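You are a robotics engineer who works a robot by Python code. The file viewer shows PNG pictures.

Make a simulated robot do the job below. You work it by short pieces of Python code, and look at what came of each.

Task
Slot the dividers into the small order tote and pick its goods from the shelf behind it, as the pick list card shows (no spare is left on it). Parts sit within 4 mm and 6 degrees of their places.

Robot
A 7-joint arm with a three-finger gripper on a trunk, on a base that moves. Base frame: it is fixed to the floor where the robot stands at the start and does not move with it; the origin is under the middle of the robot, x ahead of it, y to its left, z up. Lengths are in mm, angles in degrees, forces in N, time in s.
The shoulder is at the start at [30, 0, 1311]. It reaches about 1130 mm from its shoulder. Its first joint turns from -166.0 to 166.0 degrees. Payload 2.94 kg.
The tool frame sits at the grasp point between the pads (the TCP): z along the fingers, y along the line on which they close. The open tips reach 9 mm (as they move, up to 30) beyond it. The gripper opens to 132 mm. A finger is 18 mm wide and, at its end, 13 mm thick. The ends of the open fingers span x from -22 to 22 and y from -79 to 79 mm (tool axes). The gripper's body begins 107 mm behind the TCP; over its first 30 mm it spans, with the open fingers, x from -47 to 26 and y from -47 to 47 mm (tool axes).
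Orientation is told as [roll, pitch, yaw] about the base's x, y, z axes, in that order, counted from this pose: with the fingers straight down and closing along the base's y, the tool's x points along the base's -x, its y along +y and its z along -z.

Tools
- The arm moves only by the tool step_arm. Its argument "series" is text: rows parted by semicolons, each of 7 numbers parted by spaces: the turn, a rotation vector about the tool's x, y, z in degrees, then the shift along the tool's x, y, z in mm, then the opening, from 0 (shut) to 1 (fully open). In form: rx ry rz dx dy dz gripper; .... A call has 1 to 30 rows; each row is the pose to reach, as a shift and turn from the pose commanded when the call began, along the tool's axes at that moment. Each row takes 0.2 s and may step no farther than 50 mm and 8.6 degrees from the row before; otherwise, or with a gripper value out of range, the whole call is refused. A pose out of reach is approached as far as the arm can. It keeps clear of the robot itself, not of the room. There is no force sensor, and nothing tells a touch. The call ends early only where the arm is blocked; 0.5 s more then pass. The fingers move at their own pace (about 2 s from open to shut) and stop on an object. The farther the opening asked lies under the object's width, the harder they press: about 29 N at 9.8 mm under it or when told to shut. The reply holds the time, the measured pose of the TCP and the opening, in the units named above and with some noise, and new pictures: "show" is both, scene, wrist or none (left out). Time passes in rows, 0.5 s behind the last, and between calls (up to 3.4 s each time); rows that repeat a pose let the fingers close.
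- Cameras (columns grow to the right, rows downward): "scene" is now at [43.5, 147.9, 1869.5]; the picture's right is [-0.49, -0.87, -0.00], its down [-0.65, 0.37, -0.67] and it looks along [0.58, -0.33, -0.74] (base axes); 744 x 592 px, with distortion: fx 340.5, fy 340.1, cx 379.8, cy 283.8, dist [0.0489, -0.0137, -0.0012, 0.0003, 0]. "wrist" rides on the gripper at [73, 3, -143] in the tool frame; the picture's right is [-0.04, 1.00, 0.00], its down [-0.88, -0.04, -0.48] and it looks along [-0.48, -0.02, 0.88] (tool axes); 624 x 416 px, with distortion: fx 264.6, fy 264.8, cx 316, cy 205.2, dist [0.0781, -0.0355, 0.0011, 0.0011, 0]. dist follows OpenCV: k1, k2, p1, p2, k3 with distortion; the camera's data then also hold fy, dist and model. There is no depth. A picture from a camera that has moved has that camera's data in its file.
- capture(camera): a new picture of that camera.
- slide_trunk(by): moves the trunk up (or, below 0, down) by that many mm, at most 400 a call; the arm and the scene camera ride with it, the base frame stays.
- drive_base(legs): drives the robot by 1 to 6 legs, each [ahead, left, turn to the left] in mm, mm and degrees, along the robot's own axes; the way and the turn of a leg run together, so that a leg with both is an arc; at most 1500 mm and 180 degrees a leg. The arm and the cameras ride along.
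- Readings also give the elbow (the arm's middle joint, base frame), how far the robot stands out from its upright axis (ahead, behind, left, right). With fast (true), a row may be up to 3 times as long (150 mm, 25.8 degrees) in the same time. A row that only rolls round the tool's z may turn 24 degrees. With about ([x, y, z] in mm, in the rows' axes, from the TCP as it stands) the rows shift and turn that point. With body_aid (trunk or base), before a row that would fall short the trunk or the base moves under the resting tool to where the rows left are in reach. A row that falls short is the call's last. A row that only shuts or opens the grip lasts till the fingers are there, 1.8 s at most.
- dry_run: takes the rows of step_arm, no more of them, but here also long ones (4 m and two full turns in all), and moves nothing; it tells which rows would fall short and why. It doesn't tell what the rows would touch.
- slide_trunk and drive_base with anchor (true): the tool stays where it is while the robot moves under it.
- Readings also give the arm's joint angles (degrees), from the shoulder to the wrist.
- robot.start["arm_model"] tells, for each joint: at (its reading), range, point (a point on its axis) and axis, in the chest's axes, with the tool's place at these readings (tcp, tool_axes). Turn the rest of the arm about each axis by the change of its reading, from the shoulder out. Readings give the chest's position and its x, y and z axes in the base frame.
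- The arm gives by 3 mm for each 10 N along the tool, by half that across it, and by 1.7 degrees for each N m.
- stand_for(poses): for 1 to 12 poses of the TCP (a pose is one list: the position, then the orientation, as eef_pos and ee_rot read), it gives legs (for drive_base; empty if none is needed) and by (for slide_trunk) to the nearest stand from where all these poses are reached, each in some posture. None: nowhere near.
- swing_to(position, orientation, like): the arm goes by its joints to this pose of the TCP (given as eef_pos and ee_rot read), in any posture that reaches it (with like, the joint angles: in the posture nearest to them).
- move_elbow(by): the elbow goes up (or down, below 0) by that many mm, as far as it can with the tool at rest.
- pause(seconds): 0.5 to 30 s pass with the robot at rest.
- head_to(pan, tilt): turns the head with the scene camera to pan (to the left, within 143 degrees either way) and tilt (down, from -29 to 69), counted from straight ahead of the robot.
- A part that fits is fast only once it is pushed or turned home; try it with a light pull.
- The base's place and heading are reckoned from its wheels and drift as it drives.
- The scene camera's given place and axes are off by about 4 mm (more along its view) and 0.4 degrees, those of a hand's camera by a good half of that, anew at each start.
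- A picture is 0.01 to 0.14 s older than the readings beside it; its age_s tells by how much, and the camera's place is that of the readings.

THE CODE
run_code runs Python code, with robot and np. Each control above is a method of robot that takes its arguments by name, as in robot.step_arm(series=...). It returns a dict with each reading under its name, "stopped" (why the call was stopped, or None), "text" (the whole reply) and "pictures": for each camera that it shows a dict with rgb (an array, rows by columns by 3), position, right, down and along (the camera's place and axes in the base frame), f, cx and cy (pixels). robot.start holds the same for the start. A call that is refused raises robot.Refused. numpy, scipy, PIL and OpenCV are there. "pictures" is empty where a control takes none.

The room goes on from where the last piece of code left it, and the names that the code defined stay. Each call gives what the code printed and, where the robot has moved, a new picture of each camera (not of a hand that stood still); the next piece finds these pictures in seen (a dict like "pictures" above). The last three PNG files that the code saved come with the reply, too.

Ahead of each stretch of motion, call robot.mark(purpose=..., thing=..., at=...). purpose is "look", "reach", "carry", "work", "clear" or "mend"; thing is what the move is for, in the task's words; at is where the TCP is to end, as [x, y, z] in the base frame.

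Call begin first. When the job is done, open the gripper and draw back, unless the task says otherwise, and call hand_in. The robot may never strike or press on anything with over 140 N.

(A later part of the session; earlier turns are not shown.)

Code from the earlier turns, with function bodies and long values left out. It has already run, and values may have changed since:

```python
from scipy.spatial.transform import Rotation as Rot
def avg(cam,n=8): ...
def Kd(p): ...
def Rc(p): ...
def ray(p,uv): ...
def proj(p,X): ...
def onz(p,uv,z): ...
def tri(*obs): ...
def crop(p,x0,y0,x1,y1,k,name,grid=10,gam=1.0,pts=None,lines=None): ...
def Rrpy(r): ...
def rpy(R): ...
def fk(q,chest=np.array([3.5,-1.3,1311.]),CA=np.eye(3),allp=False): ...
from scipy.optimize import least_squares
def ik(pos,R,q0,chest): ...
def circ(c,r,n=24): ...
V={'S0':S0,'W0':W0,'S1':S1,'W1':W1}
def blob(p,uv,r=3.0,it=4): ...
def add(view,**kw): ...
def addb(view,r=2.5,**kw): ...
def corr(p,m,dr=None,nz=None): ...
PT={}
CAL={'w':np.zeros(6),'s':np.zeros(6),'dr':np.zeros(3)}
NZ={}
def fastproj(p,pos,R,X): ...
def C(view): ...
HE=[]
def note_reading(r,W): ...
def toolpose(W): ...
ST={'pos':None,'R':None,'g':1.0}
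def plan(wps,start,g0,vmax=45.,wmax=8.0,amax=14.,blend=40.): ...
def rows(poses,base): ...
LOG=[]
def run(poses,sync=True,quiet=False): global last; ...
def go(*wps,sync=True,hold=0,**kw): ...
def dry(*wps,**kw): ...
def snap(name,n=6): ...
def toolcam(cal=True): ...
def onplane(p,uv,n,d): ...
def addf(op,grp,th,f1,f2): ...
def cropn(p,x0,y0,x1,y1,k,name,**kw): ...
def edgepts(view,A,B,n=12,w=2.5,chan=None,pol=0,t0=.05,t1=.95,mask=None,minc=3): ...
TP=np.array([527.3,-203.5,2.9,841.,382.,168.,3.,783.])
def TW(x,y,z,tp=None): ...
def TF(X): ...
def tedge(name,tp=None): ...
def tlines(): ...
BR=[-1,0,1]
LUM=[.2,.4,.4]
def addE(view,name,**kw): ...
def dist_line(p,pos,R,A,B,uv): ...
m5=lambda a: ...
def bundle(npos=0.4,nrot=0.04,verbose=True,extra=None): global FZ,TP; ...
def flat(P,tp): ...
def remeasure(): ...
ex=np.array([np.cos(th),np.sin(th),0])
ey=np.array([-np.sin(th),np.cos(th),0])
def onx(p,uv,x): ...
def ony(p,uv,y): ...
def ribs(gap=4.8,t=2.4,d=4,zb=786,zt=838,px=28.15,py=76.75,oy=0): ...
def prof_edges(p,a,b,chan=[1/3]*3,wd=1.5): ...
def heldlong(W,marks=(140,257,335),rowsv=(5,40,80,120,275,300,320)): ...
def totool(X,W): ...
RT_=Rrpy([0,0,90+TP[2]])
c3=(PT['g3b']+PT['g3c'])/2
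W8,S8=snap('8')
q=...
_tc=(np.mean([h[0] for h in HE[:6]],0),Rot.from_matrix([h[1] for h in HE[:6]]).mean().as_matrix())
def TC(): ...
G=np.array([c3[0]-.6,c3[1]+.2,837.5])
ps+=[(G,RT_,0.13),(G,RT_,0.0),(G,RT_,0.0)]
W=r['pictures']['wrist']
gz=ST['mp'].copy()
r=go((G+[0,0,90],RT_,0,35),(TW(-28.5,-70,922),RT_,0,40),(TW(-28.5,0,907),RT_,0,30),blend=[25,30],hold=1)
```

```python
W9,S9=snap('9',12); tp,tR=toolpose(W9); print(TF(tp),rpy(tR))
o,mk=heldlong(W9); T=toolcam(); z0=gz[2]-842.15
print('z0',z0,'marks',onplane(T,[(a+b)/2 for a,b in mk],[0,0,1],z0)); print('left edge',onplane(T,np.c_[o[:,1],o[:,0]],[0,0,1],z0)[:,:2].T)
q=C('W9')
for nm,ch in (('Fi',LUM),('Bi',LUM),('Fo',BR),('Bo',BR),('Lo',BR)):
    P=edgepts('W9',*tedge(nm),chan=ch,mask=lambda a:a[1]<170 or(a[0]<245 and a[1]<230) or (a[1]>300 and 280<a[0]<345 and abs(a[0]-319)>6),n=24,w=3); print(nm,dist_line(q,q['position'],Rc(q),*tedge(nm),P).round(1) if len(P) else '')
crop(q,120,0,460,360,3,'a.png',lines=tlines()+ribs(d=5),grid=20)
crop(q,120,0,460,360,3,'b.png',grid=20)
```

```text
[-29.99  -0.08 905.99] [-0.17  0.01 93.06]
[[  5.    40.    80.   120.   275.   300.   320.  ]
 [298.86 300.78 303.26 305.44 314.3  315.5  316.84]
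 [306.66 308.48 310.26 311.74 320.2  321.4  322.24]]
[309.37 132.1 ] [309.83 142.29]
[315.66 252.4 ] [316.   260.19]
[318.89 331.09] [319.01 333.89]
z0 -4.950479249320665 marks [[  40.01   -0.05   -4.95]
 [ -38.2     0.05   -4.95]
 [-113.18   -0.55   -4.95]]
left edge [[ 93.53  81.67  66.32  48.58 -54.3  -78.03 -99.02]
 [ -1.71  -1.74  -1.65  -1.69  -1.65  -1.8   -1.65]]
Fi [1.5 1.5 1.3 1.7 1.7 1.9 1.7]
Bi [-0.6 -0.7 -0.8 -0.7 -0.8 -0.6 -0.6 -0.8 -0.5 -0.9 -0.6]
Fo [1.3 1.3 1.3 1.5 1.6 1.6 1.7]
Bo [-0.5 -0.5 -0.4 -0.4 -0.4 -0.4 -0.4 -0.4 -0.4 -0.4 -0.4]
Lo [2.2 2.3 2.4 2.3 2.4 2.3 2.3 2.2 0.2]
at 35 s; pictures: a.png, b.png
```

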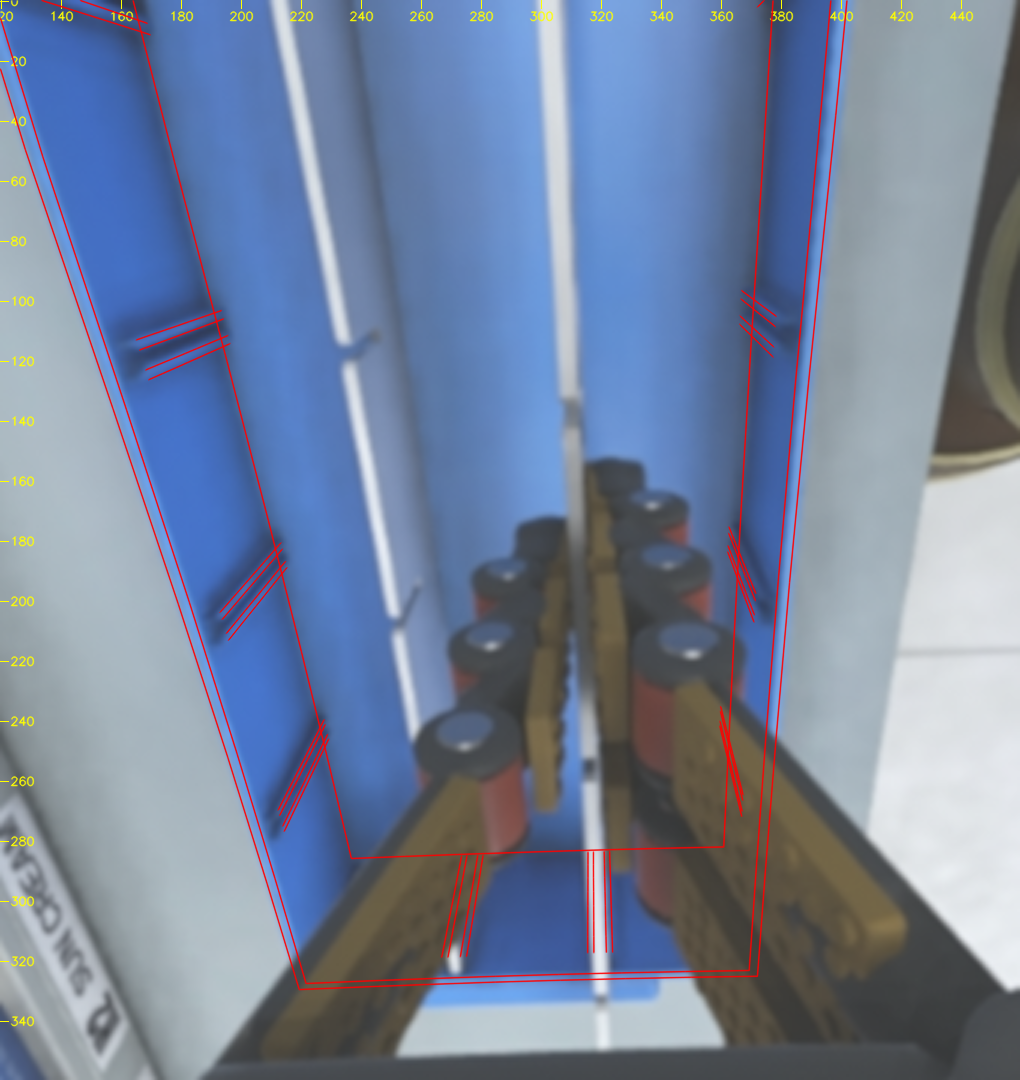

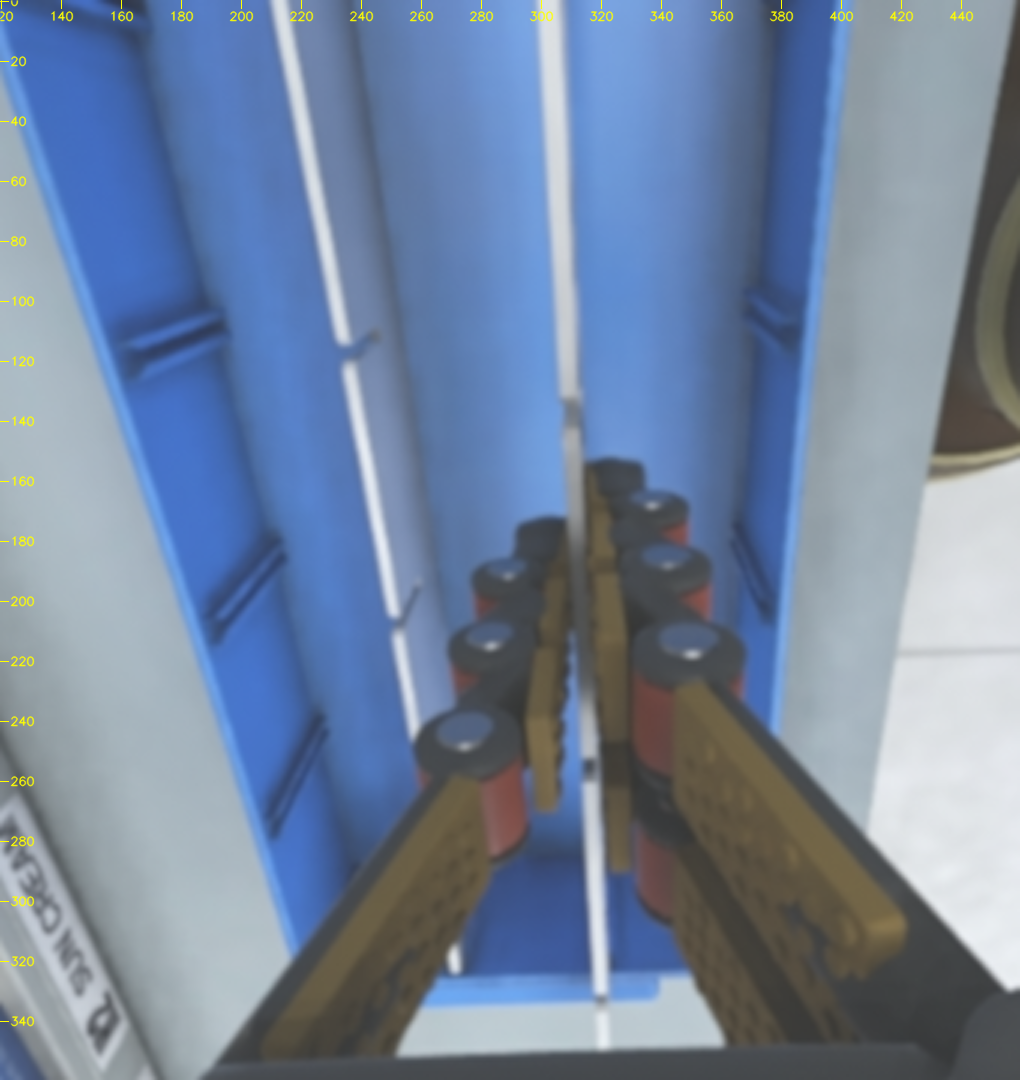

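```python
print(TF(onz(q,[(235.8,117.5),(252.2,207.5)],842.2)))
ST['pos'],ST['R']=tp,tR
x_,y_=-29.2,0.0
r=go((TW(x_,y_,901),RT_,0,6),(TW(x_,y_,884),RT_,0,7),blend=2,sync=False)
print(TF(ST['mp']))
W=r['pictures']['wrist']; W['rgbf']=W['rgb'].astype(float); o,mk2=heldlong(W,marks=(137,256,333))
slip=max(abs(a[0][1]-b[0][1]) for a,b in zip(mk,mk2)); print('slip',slip)
if slip<1.2 and abs(ST['mp'][2]-884)<2:
    r=go((TW(x_,y_,845),RT_,0,16),(TW(x_,y_,833),RT_,0,6),blend=2,sync=False)
    print(TF(ST['mp'])); W=r['pictures']['wrist']; W['rgbf']=W['rgb'].astype(float); heldlong(W,marks=(137,256,333))
```

```text
[[ 26.55 -39.18 842.2 ]
 [ 26.58  37.37 842.2 ]]
t 35.7 stop None pos [ 499.34 -203.99  882.82] rpy [ 0.13  0.05 93.11] err [ 2.28  0.34 -1.18] [-0.06  0.13  0.02] open 2.8 q [-3.7, 18.2, 50.7, 109.0, 1.4, 2.0, -90.6] chest [120.2, -226.5, 1310.1]
[-26.9    0.22 882.82]
[[  5.    40.    80.   120.   275.   300.   320.  ]
 [299.16 301.08 303.36 305.54 314.   315.   316.24]
 [306.76 308.68 310.26 311.74 320.1  320.9  321.54]]
[309.41 132.1 ] [309.87 142.49]
[315.38 252.09] [315.74 260.09]
[318.39 331.19] [318.52 333.99]
slip 0.30069033547366075
t 37.2 stop None pos [ 497.72 -205.77  837.53] rpy [-0.03  0.05 93.28] err [ 0.66 -1.44  4.53] [-0.05 -0.03  0.2 ] open 2.8 q [-3.6, 24.5, 53.5, 103.7, -1.9, -1.8, -87.6] chest [119.5, -227.1, 1310.0]
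[-28.62  -1.47 837.53]
[[  5.    40.    80.   120.   275.   300.   320.  ]
 [299.16 300.88 303.26 305.44 314.   315.2  316.34]
 [306.86 308.68 310.56 311.94 319.5  320.5  321.54]]
[309.33 132.3 ] [309.75 141.89]
[315.38 252.29] [315.73 260.09]
[318.51 331.59] [318.64 334.49]
at 37 s; pictures: scene, wrist
```

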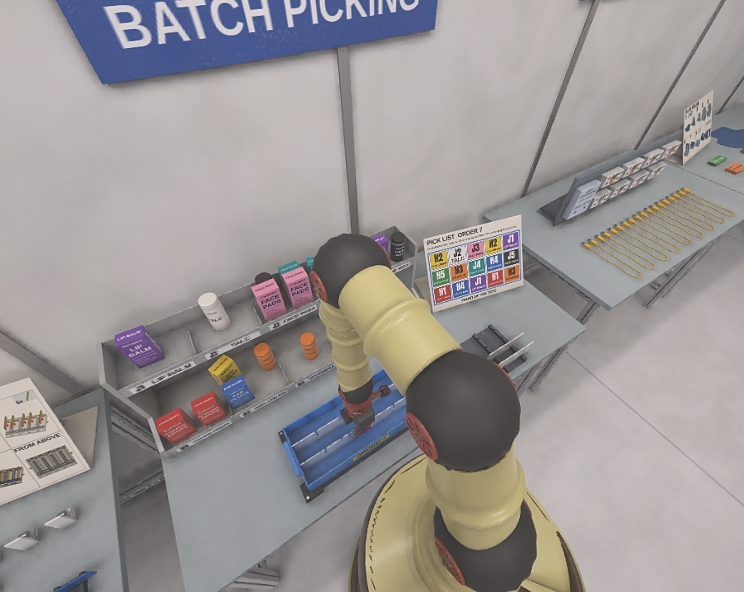

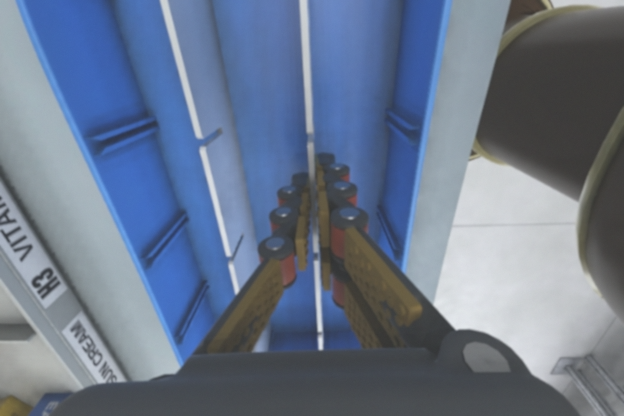

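```python
V['W10']=avg('wrist',8)
ST['pos']=ST['pos']+0.8*ex+0.8*ey+[0,0,-0.5]
_go=go
def go(*wps,sync=False,**kw): return _go(*wps,sync=sync,**kw)
SH={k:(PT[k+'L']+PT[k+'R'])/2 for k in ('d2a','d1a','d2b','d1b')}; print(SH)
def release(g,dz=3.):
    p=ST['pos']+[0,0,dz]; return run([(p,ST['R'],ST['g']),(p,ST['R'],g)],sync=False,quiet=True)
def grip_short(k):
    c=SH[k]; G=np.array([c[0],c[1],843.]); p=ST['pos']
    robot.mark(purpose='reach',thing='short divider',at=G.round().tolist())
    ps=plan([([p[0],p[1],915],ST['R'],0.16,35),([c[0],c[1],905],RT_,0.16),(G,RT_,0.14,22)],(ST['pos'],ST['R']),ST['g'],blend=[28,22])
    ps+=[(G,RT_,0.14),(G,RT_,0.0),(G,RT_,0.0)]
    return run(ps,sync=False)
robot.mark(purpose='clear',thing='long divider',at=TW(-28,0,915).round().tolist())
release(0.15)
r=grip_short('d2a')
```

```text
{'d2a': array([ 487.84, -574.41,  842.24]), 'd1a': array([ 445.93, -576.62,  842.18]), 'd2b': array([ 498.49, -774.73,  842.17]), 'd1b': array([ 456.85, -776.87,  842.15])}
t 44.0 stop None pos [ 487.06 -574.84  842.92] rpy [ 0.35 -0.27 93.34] err [-0.78 -0.43 -0.08] [0.25 0.37 0.25] open 2.8 q [45.6, 33.3, 44.0, 89.6, 0.0, 13.2, -138.7] chest [121.6, -231.5, 1310.4]
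at 44 s; pictures: scene, wrist
```

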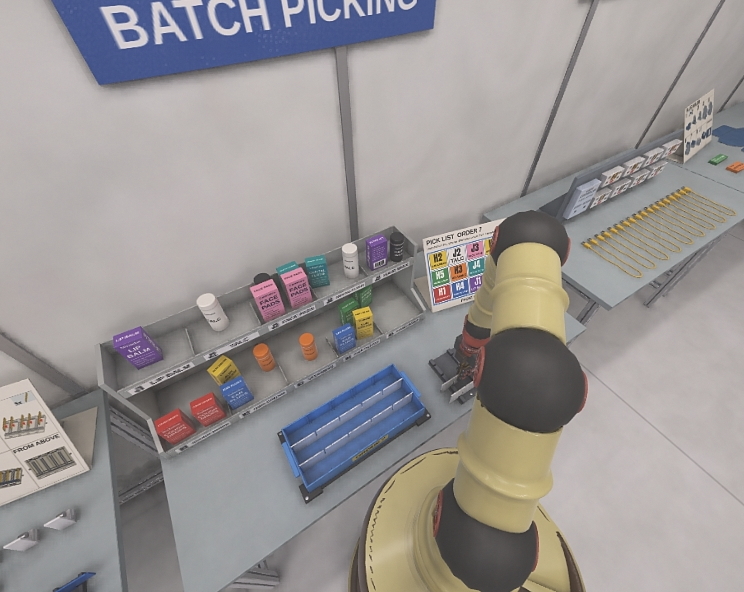

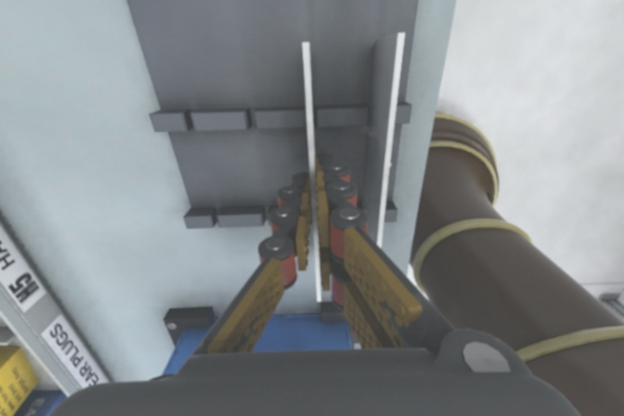

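```python
def soft(k=.4,kr=.5):
    ST['pos']=ST['pos']+k*(ST['mp']-ST['pos']); ST['R']=Rot.from_rotvec(kr*Rot.from_matrix(ST['mR']@ST['R'].T).as_rotvec()).as_matrix()@ST['R']
def heldshort(W,z0=0.8,L=167.6):
    if 'rgbf' not in W: W['rgbf']=W['rgb'].astype(float)
    T=toolcam(); o=[]
    for v in (60,90,120,275,290):
        u0=303+v*.052; f,r_,pr=prof_edges(W,(u0-10,v),(u0+9,v),chan=[1,0,0]); o.append((v,r_[0],f[0]))
    o=np.array(o); cu=lambda v:np.polyval(np.polyfit(o[:,0],o[:,1],1),v)+np.interp(v,[0,340],[3.7,2.2])
    _,a,_=prof_edges(W,(cu(22),22),(cu(62),62),chan=[1,0,0],wd=1); b,_,_=prof_edges(W,(cu(288),288),(cu(315),315),chan=[1,0,0],wd=.7)
    E=onplane(T,[a,b],[0,0,1],z0); le=onplane(T,np.c_[o[:,1],o[:,0]],[0,0,1],z0); k=np.polyfit(le[:,0],le[:,1],1)
    print('ends px',a,b,'x',E[:,0],'len %.1f centre x %.2f y %.2f yaw %.2f'%(E[0,0]-E[1,0],E[:,0].mean(),k[1]+1.5,np.degrees(k[0])))
    return E[:,0].mean(),k[1]+1.5,(a,b)
heldshort(avg('wrist',4)); soft(.3,.7)
RS=Rrpy([0,0,TP[2]]); COL=[115.13,38.38,-38.38,-115.13]
def carry_short(y):
    p=ST['pos']; robot.mark(purpose='carry',thing='short divider',at=TW(0,y,843).round().tolist())
    r=go(([p[0],p[1],935],RT_,0,35),(TW(0,y-55,930),RS,0),(TW(0,y,914),RS,0,25),blend=[28,25],hold=1); print(TF(ST['mp']))
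    return r
r=carry_short(COL[0])
```

```text
ends px [305.02  41.47] [319.   301.48] x [ 81.35 -86.08] len 167.4 centre x -2.37 y 0.00 yaw -0.15
t 49.2 stop None pos [521.59 -88.01 912.26] rpy [0.05 0.18 3.08] err [ 1.57 -0.21 -1.74] [0.04 0.18 0.  ] open 2.8 q [-20.2, 15.9, 49.7, 104.0, 0.1, 10.2, 17.3] chest [120.1, -225.4, 1309.6]
[  1.56 114.84 912.26]
at 49 s; pictures: scene, wrist
```

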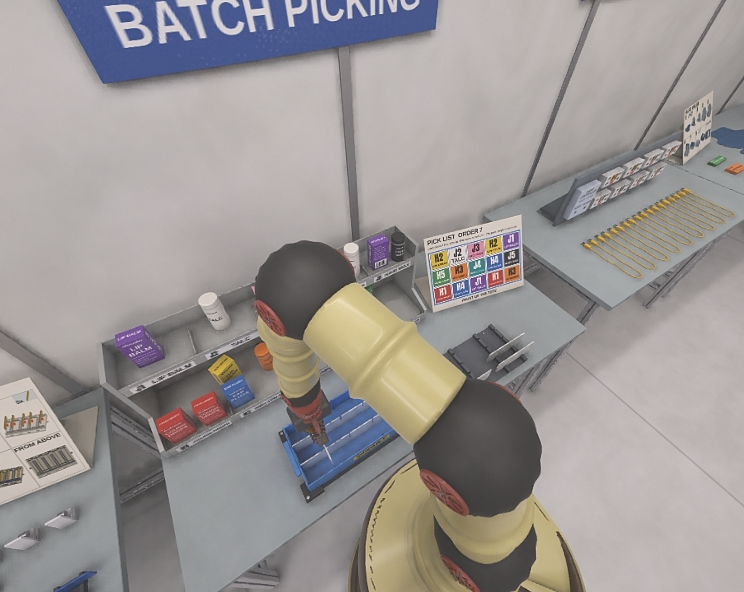

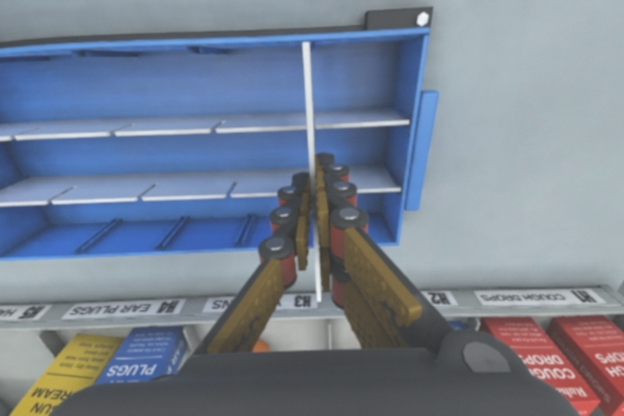

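```python
W11,S11=snap('11',12); tp,tR=toolpose(W11); print(TF(tp),rpy(tR)); heldshort(W11)
q=C('W11')
def dlines(): 
    L=[]
    for x in (-28.15,28.15):
        ys=[-191]+[c+s for c in COL[::-1] for s in (-2.6,2.6)]+[191]
        for i in range(5): L+=[(TW(x+o,ys[2*i],842.2),TW(x+o,ys[2*i+1],842.2)) for o in (-1.5,1.5)]
    return L
crop(q,0,0,624,300,2,'a.png',lines=tlines()+ribs(d=5)+dlines(),grid=20)
crop(q,180,0,460,260,5,'b.png',grid=10)
```

```text
[  1.56 114.84 912.26] [0.05 0.18 3.08]
ends px [305.27  41.47] [318.72 301.28] x [ 81.34 -85.86] len 167.2 centre x -2.26 y -0.04 yaw -0.04
at 49 s; pictures: a.png, b.png
```

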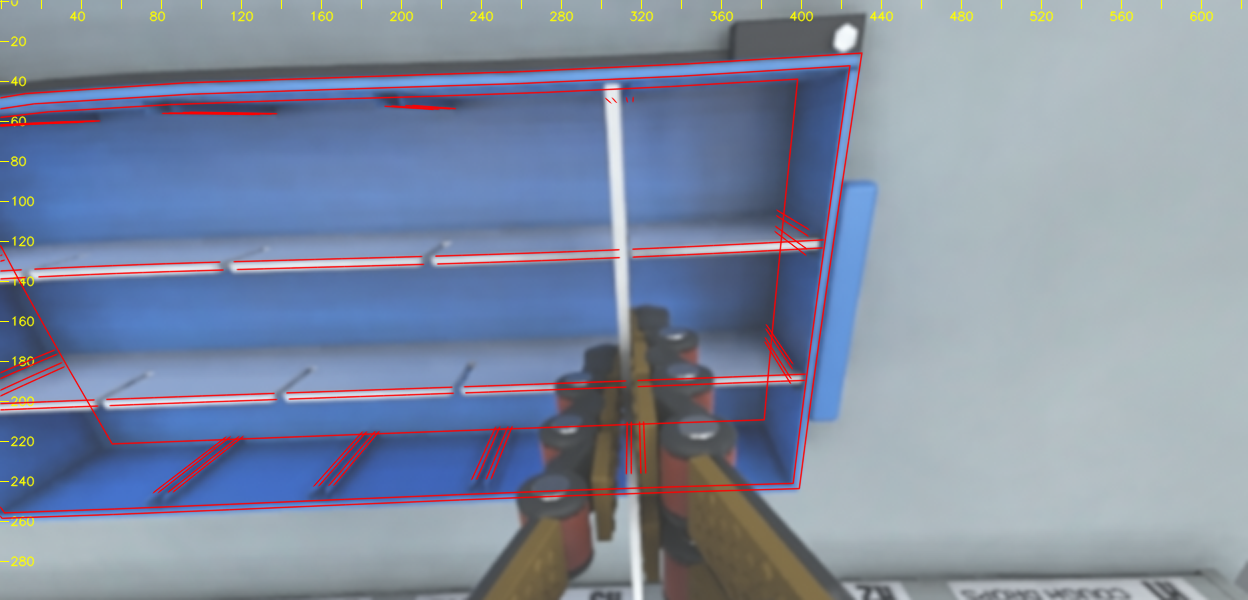

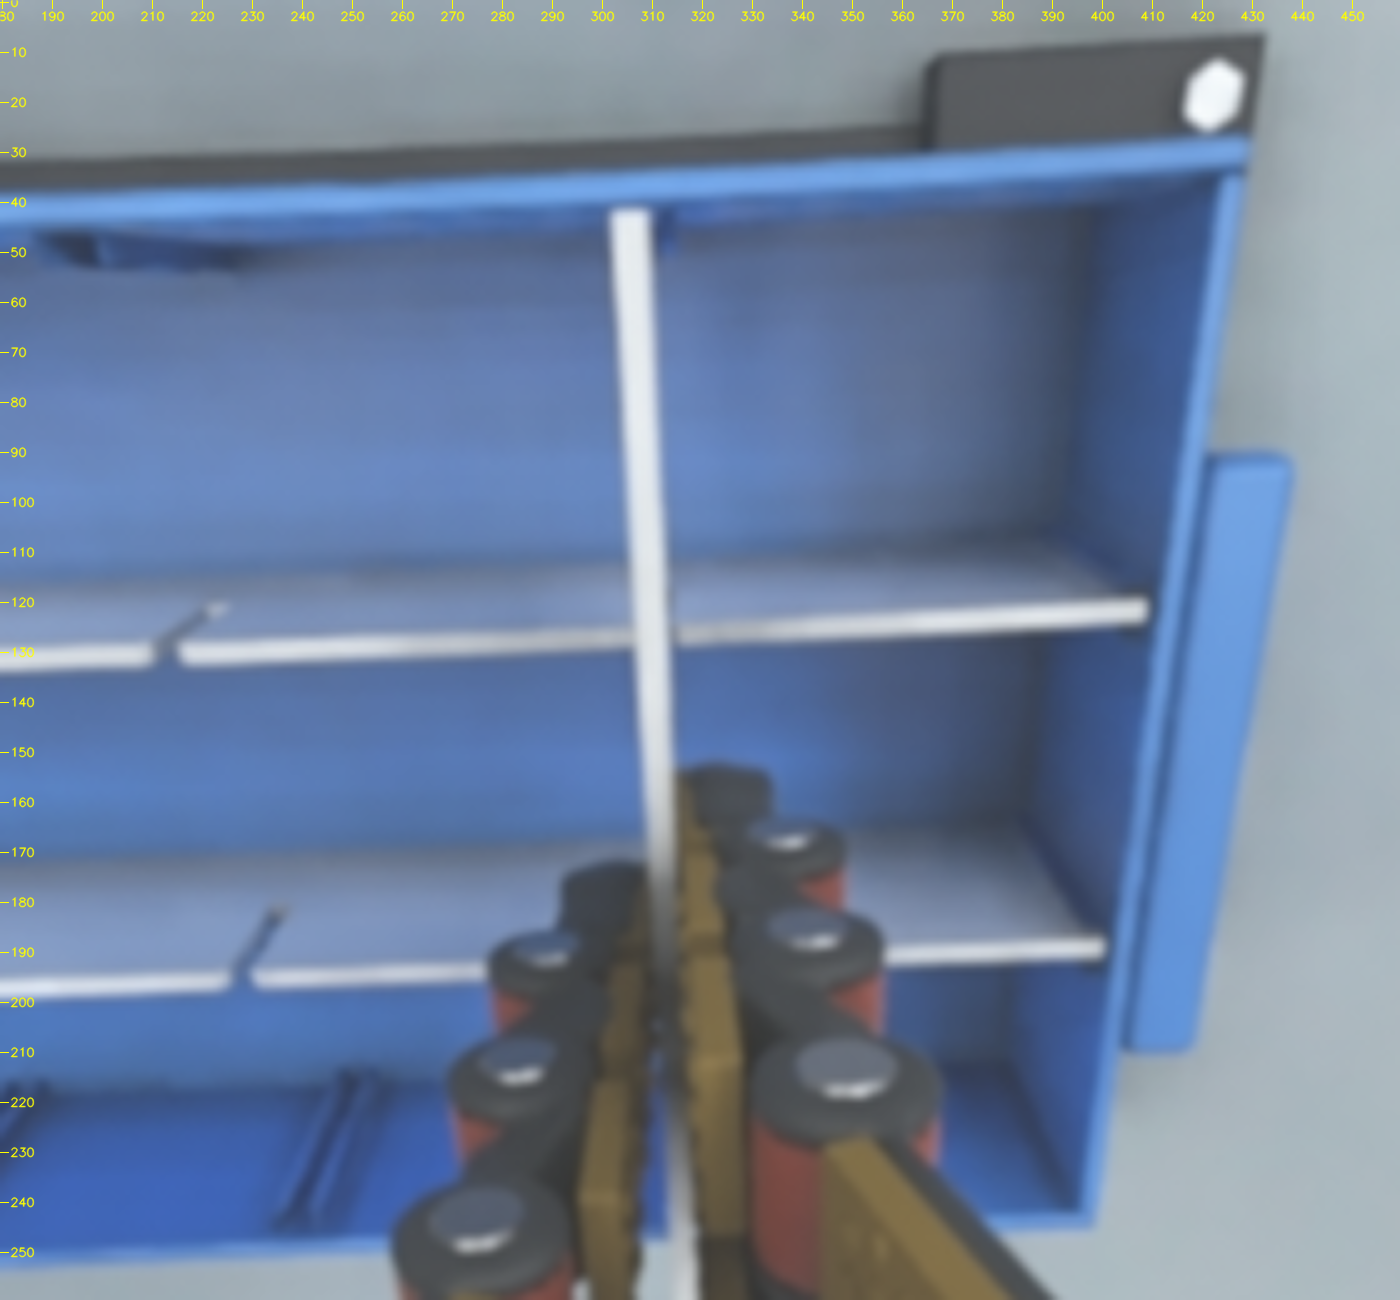

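```python
def freemask(a,op=3):
    u,v=a
    if v>340: return False
    if abs(u-(305+.052*(v-40)))<9 and v>25: return False
    if v>145 and (283-(v-165)*.48-8<u<345+(v-150)*.62+8): return False
    return True
def localize(W,cols=COL,verbose=True,mask=freemask,dv=True,w=3.):
    q=corr(W,CAL['w']); obs=[]; pts=[]
    for it in range(2):
        obs=[];pts=[]
        for nm,ch in (('Fi',LUM),('Fo',BR),('Bi',LUM),('Bo',BR),('Li',LUM),('Ri',LUM)):
            P=edgepts(q,*tedge(nm),chan=ch,mask=mask,n=30,w=w if it==0 else 1.6,minc=4)
            if len(P)>2: obs.append((nm,*tedge(nm),P))
        if dv:
          for x in (-28.15,28.15):
            for y in cols:
                a,b,c=proj(q,[TW(x,y-7,842.2),TW(x,y+7,842.2),TW(x,y,842.2)])
                if not(15<c[0]<610 and 5<c[1]<330 and mask(a) and mask(b) and mask(c)) or abs(y-TF(q['position'])[1])>170: continue
                f,r_,pr=prof_edges(W,a,b,chan=[1,0,0],wd=.6)
                if np.linalg.norm(f-r_)<9 and np.ptp(pr)>30: pts.append((TW(x,y,842.2),(f+r_)/2))
        R_=Rc(q); p_=q['position']; R00=Rc(corr(W,CAL['w'])); p00=corr(W,CAL['w'])['position']
        def f(x,show=False):
            pos=p00+x[:3]; R=Rot.from_rotvec(np.radians(x[3:])).as_matrix()@R00; res=[x[:3]/1.2,x[3:]/.1]
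            for nm,A,B,P in obs:
                e=dist_line(q,pos,R,A,B,P); z=e/(.3*np.sqrt(max(1,len(P)/4))); res.append(z/(1+z*z)**.25)
                if show: print(nm,len(P),'%.2f %.2f'%(np.median(e),e.std()),end=' | ')
            for X,uv in pts:
                u=fastproj(q,pos,R,np.array([X,X+ey])); d=(u[1]-u[0])/np.linalg.norm(u[1]-u[0]); e=(u[0]-uv)@d; res.append([e/.8])
                if show: print('slot',TF(X)[:2].round(),'%.2f'%e,end=' | ')
            return np.concatenate(res)
        s=least_squares(f,np.zeros(6)); q=corr(W,CAL['w'],None,s.x)
    if verbose: f(s.x,True); print('\nnz',s.x)
    T=toolcam(); R=Rc(q)@Rc(T).T; pos=q['position']-R@T['position']
    return pos,R,q
tp2,tR2,q=localize(W11); print(TF(tp2),rpy(tR2),'cmd',TF(ST['pos']),rpy(ST['R']))
for v in ('W6','W9'): a,b,_=localize(V[v],dv=False,mask=lambda a:freemask(a) and not(abs(a[0]-305)<9)); print(v,TF(a),rpy(b))
```

```text
Fi 21 0.10 0.19 | Fo 21 0.01 0.08 | Bi 18 -0.05 0.10 | Bo 18 0.14 0.13 | Li 27 -0.03 0.12 | slot [-28.  38.] 0.14 | slot [-28. -38.] -0.21 | slot [28. 38.] -0.07 | slot [ 28. -38.] -0.68 | 
nz [-0.14  0.45 -1.42  0.05  0.04 -0.03]
[  1.34 115.38 910.79] [0.1  0.22 3.06] cmd [ -0.   115.13 914.  ] [0.   0.   3.08]
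Fi 18 0.10 0.11 | Fo 19 -0.09 0.07 | Bi 13 0.01 0.11 | Bo 13 0.01 0.11 | 
nz [-0.11 -0.01 -0.53  0.01  0.    0.05]
W6 [ 28.21   1.88 906.26] [ 0.15  0.08 93.12]
Fi 11 0.10 0.14 | Fo 11 -0.09 0.07 | Bi 21 -0.10 0.11 | Bo 21 0.10 0.05 | 
nz [ 0.85  0.05 -0.79  0.02 -0.01 -0.01]
W9 [-29.1   -0.03 905.22] [-0.18 -0.01 93.04]
at 49 s; pictures: none, as the robot has not moved
```

```python
def insert_short(y,tp2,tR2,hx,hy,ends):
    cen=TF(tp2+tR2@np.array([hx,hy,55])); d=np.array([0-cen[0],y-cen[1]]); c=TF(ST['pos']); x_,y_=c[0]+d[0],c[1]+d[1]; print('corr',d)
    R=ST['R']; z=c[2]
    r=go((TW(x_,y_,z-2.5),R,0,6),(TW(x_,y_,890),R,0,8),blend=1.5); print(TF(ST['mp']))
    _,_,e2=heldshort(r['pictures']['wrist']); slip=max(abs(a[1]-b[1]) for a,b in zip(ends,e2)); print('slip',slip)
    if slip<1.5 and ST['mp'][2]-890<2:
        r=go((TW(x_,y_,850),R,0,14),(TW(x_,y_,839.5),R,0,6),blend=2); print(TF(ST['mp'])); heldshort(r['pictures']['wrist'])
    return r
hx,hy,ends=heldshort(W11)
r=insert_short(COL[0],tp2,tR2,hx,hy,ends)
```

```text
ends px [305.27  41.47] [318.72 301.28] x [ 81.34 -85.86] len 167.2 centre x -2.26 y -0.04 yaw -0.04
corr [-3.39 -0.31]
t 50.3 stop None pos [518.69 -88.71 889.02] rpy [ 0.02 -0.02  3.04] err [ 2.04 -0.42 -0.98] [ 0.02 -0.02 -0.04] open 2.8 q [-20.2, 18.3, 51.1, 102.5, 0.4, 7.8, 17.1] chest [120.4, -225.0, 1309.6]
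[ -1.38 114.3  889.02]
ends px [305.06  41.47] [318.75 301.48] x [ 81.35 -86.07] len 167.4 centre x -2.36 y -0.08 yaw -0.08
slip 0.19912658915723114
t 51.7 stop None pos [517.03 -87.82 841.93] rpy [ 0.04 -0.03  3.07] err [0.38 0.47 2.43] [ 0.04 -0.03 -0.02] open 2.8 q [-20.3, 24.4, 53.3, 97.9, -0.3, 4.0, 17.8] chest [120.1, -225.3, 1309.9]
[ -2.99 115.28 841.93]
ends px [304.73  41.47] [318.19 301.58] x [ 81.35 -86.16] len 167.5 centre x -2.40 y -0.37 yaw 0.02
at 52 s; pictures: scene, wrist
```

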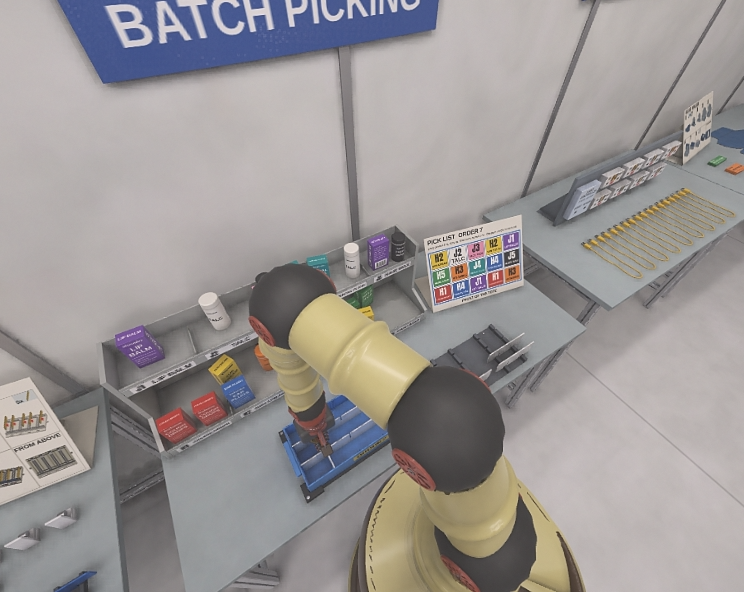

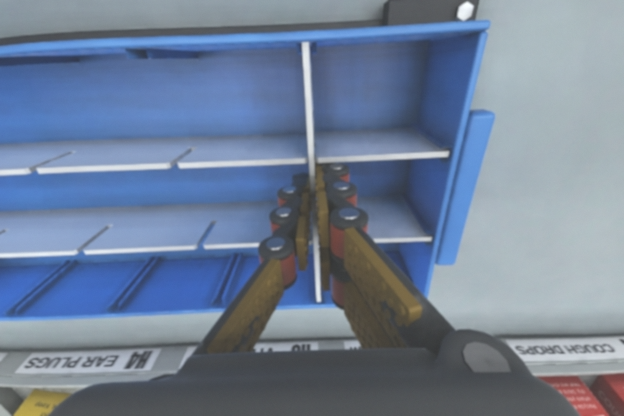

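```python
V['W12']=avg('wrist',8)
for k in SH: SH[k]=SH[k]+1.5*ey
def do_short(k,y,n):
    robot.mark(purpose='clear',thing='short divider',at=(ST['pos']+[0,0,70]).round().tolist())
    release(0.15)
    r=grip_short(k); assert 1.5<r['opening']<5 and not r['stopped']
    hx,hy,e0=heldshort(r['pictures']['wrist']); assert abs(hx)<5
    p=ST['pos']; robot.mark(purpose='carry',thing='short divider',at=TW(0,y,843).round().tolist())
    r=go(([p[0],p[1],935],RT_,0,35),(TW(hx-.8,y-55,930),RS,0),(TW(hx-.8,y,914),RS,0,25),blend=[28,25],hold=1); print(TF(ST['mp']))
    W,S=snap(n,8); hx,hy,ends=heldshort(W)
    tp2,tR2,q=localize(W,cols=[c for c in COL if c<y+1]); print(TF(tp2),rpy(tR2))
    assert np.abs(TF(tp2)[:2]-TF(ST['pos'])[:2]).max()<3.5
    return insert_short(y,tp2,tR2,hx,hy,ends)
r=do_short('d1a',COL[1],'13')
```

```text
t 58.5 stop None pos [ 447.8  -577.28  842.33] rpy [ 0.36  0.11 93.02] err [ 1.95 -2.15 -0.67] [-0.13  0.35 -0.07] open 2.9 q [49.3, 30.0, 48.0, 91.2, -1.3, 10.7, -140.8] chest [120.0, -231.6, 1310.1]
ends px [304.01  36.78] [318.15 301.48] x [ 83.11 -86.06] len 169.2 centre x -1.47 y -0.49 yaw -0.04
t 62.7 stop None pos [ 522.44 -166.5   914.24] rpy [-0.21 -0.11  3.18] err [ 0.56 -1.93  0.24] [-0.21 -0.12  0.09] open 2.9 q [-9.3, 14.2, 50.2, 107.0, -1.7, 8.2, 8.0] chest [119.4, -227.1, 1309.2]
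[ -1.81  36.42 914.24]
ends px [304.99  36.58] [318.63 301.38] x [ 83.16 -85.97] len 169.1 centre x -1.40 y -0.08 yaw -0.01
Fi 27 0.04 0.42 | Fo 28 0.05 0.10 | Bi 15 -0.17 0.09 | Bo 15 0.21 0.13 | Li 30 -0.01 0.10 | Ri 24 -0.01 0.09 | slot [-28. -38.] 0.43 | slot [ -28. -115.] -0.26 | slot [ 28. -38.] 0.36 | slot [  28. -115.] -0.33 | 
nz [ 0.15  1.05 -0.83  0.02  0.01 -0.05]
[ -1.63  37.46 913.41] [-0.19 -0.1   3.13]
corr [0.13 1.19]
t 64.0 stop None pos [ 524.43 -164.9   889.24] rpy [-0.3 -0.1  3.1] err [ 2.49 -1.53 -0.76] [-0.29 -0.12  0.02] open 2.9 q [-9.6, 17.4, 51.6, 104.5, -2.6, 6.1, 9.4] chest [119.5, -227.4, 1309.2]
[  0.26  37.9  889.24]
ends px [305.09  36.68] [318.65 301.28] x [ 83.13 -85.86] len 169.0 centre x -1.37 y -0.05 yaw -0.01
slip 0.10006383612693526
t 65.4 stop None pos [ 523.31 -163.26  842.17] rpy [-0.17 -0.06  3.2 ] err [1.36 0.11 2.67] [-0.16 -0.06  0.12] open 2.9 q [-9.7, 23.3, 54.8, 98.9, -5.0, 2.7, 11.8] chest [120.1, -226.6, 1309.8]
[ -0.78  39.6  842.17]
ends px [304.7   36.98] [318.04 301.08] x [ 83.02 -85.64] len 168.7 centre x -1.31 y -0.37 yaw 0.08
at 65 s; pictures: scene, wrist
```

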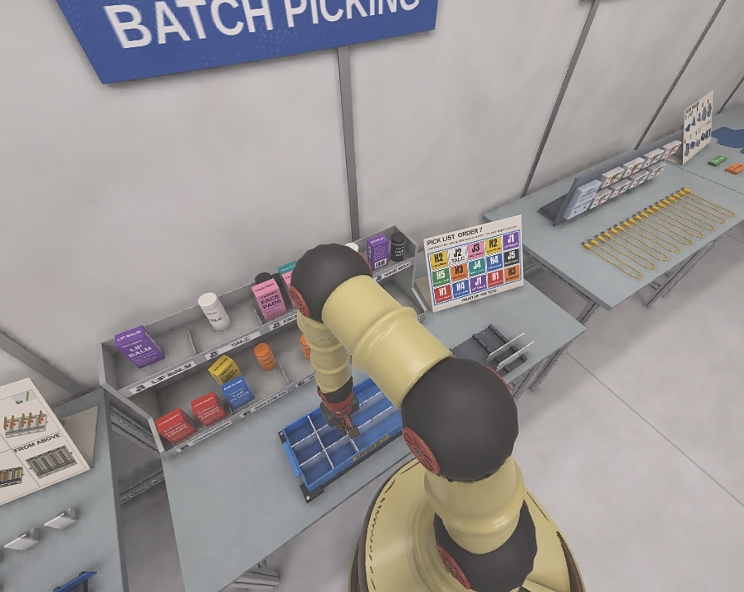

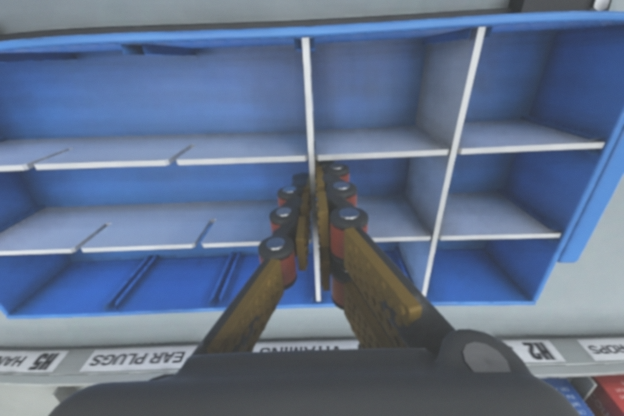

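```python
V['W14']=avg('wrist',8)
r=do_short('d2b',COL[2],'15')
```

```text
t 72.7 stop None pos [ 498.7  -774.64  843.46] rpy [ 0.3   0.1  93.13] err [ 0.29 -1.4   0.46] [-0.11  0.29  0.05] open 2.9 q [57.3, 49.1, 32.9, 66.9, -0.3, 30.9, -149.8] chest [118.8, -234.8, 1309.4]
ends px [304.45  38.38] [317.67 299.98] x [ 82.51 -84.48] len 167.0 centre x -0.98 y -0.56 yaw 0.11
t 76.9 stop None pos [ 527.11 -240.94  914.07] rpy [-0.15  0.1   3.27] err [0.61 0.24 0.07] [-0.15  0.09  0.19] open 2.9 q [2.1, 14.5, 50.0, 106.9, -0.7, 8.4, -4.4] chest [120.4, -226.4, 1309.6]
[ -1.16 -38.17 914.07]
ends px [305.13  37.98] [318.64 299.68] x [ 82.65 -84.19] len 166.8 centre x -0.77 y -0.03 yaw -0.03
Fi 28 0.02 0.31 | Fo 28 0.01 0.10 | Bi 16 -0.23 0.10 | Bo 16 0.28 0.08 | Li 19 -0.02 0.14 | Ri 30 -0.02 0.08 | slot [ -28. -115.] -1.23 | slot [  28. -115.] 0.24 | 
nz [ 0.8  -0.18 -1.34  0.05  0.03 -0.07]
[ -0.44 -38.37 912.69] [-0.1   0.13  3.2 ]
corr [-0.21  0.11]
t 78.3 stop None pos [ 528.21 -241.23  889.02] rpy [-0.27 -0.09  3.11] err [ 1.92 -0.15 -0.98] [-0.27 -0.1   0.03] open 2.9 q [2.1, 17.5, 51.5, 104.7, -1.7, 5.9, -3.2] chest [120.3, -226.5, 1309.6]
[ -0.08 -38.52 889.02]
ends px [304.68  38.28] [318.34 299.78] x [ 82.54 -84.29] len 166.8 centre x -0.87 y -0.25 yaw -0.02
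slip 0.29909555581821934
t 79.8 stop None pos [ 528.64 -241.94  843.59] rpy [-0.27 -0.06  3.09] err [ 2.35 -0.86  4.09] [-0.26 -0.08  0.01] open 2.9 q [2.1, 23.4, 54.3, 99.4, -4.7, 2.7, -0.2] chest [120.2, -227.1, 1311.1]
[  0.32 -39.25 843.59]
ends px [304.59  38.08] [317.93 299.68] x [ 82.62 -84.17] len 166.8 centre x -0.78 y -0.42 yaw 0.07
at 80 s; pictures: scene, wrist
```

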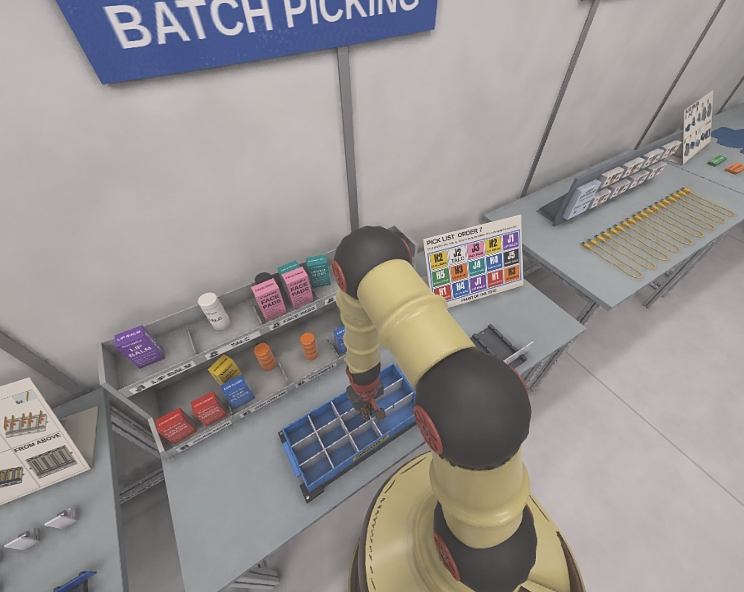

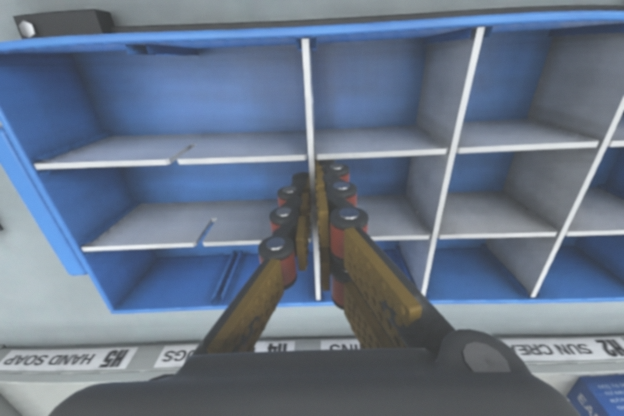

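```python
V['W16']=avg('wrist',8)
r=do_short('d1b',COL[3],'17')
```

```text
t 86.7 stop None pos [ 456.24 -777.3   842.42] rpy [ 0.22 -0.03 92.93] err [-0.52 -1.93 -0.58] [ 0.02  0.22 -0.15] open 2.7 q [60.6, 46.8, 34.7, 69.7, -0.1, 28.7, -153.2] chest [119.2, -234.0, 1309.9]
ends px [303.79  38.48] [318.03 300.68] x [ 82.49 -85.21] len 167.7 centre x -1.36 y -0.59 yaw -0.07
t 90.8 stop None pos [ 532.6  -318.84  914.17] rpy [-0.3   0.03  3.25] err [ 2.36 -1.    0.17] [-0.3   0.02  0.17] open 2.7 q [13.4, 15.7, 49.0, 105.5, -1.3, 9.4, -15.1] chest [121.4, -228.0, 1309.1]
[   0.14 -116.25  914.17]
ends px [304.93  37.88] [318.6  300.58] x [ 82.69 -85.13] len 167.8 centre x -1.22 y -0.11 yaw -0.03
Fi 21 0.08 0.29 | Fo 21 -0.01 0.08 | Bi 16 -0.29 0.13 | Bo 16 0.29 0.08 | Ri 29 0.03 0.35 | 
nz [-0.68  0.04 -0.35  0.01  0.02 -0.04]
[  -0.59 -116.22  913.8 ] [-0.29  0.05  3.21]
corr [-0.59  1.47]
t 92.7 stop None pos [ 531.19 -317.05  889.62] rpy [-0.25 -0.16  3.2 ] err [ 1.61 -0.65 -0.38] [-0.24 -0.18  0.12] open 2.7 q [13.1, 18.6, 50.4, 103.6, -1.0, 6.9, -15.1] chest [121.2, -228.5, 1310.9]
[  -1.18 -114.39  889.62]
ends px [305.05  38.08] [318.73 300.58] x [ 82.61 -85.13] len 167.7 centre x -1.26 y -0.03 yaw -0.06
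slip 0.199670437220135
t 94.1 stop None pos [ 530.75 -316.94  842.55] rpy [-0.09 -0.04  3.06] err [ 1.17 -0.54  3.05] [-0.09 -0.04 -0.02] open 2.7 q [13.1, 24.9, 52.5, 98.7, -1.8, 3.5, -14.1] chest [119.7, -227.8, 1311.1]
[  -1.61 -114.26  842.55]
ends px [304.93  38.18] [317.88 300.48] x [ 82.58 -85.  ] len 167.6 centre x -1.21 y -0.38 yaw 0.14
at 94 s; pictures: scene, wrist
```

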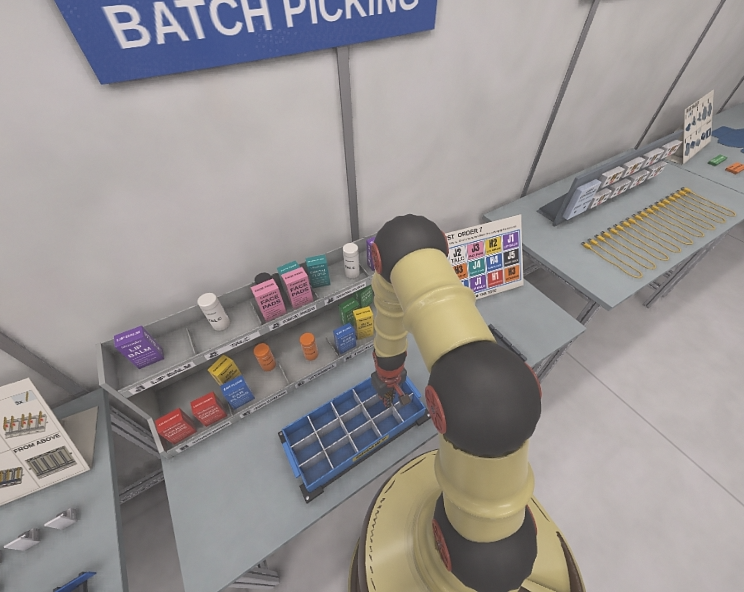

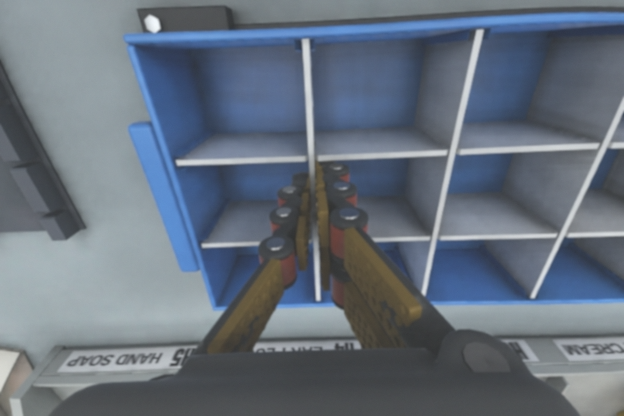

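```python
V['W18']=avg('wrist',8)
crop(S8,140,340,290,460,8,'a.png',grid=5); crop(S8,290,275,430,370,9,'b.png',grid=5); crop(S8,240,225,420,330,7,'c.png',grid=5)
```

```text
at 94 s; pictures: a.png, b.png, c.png
```

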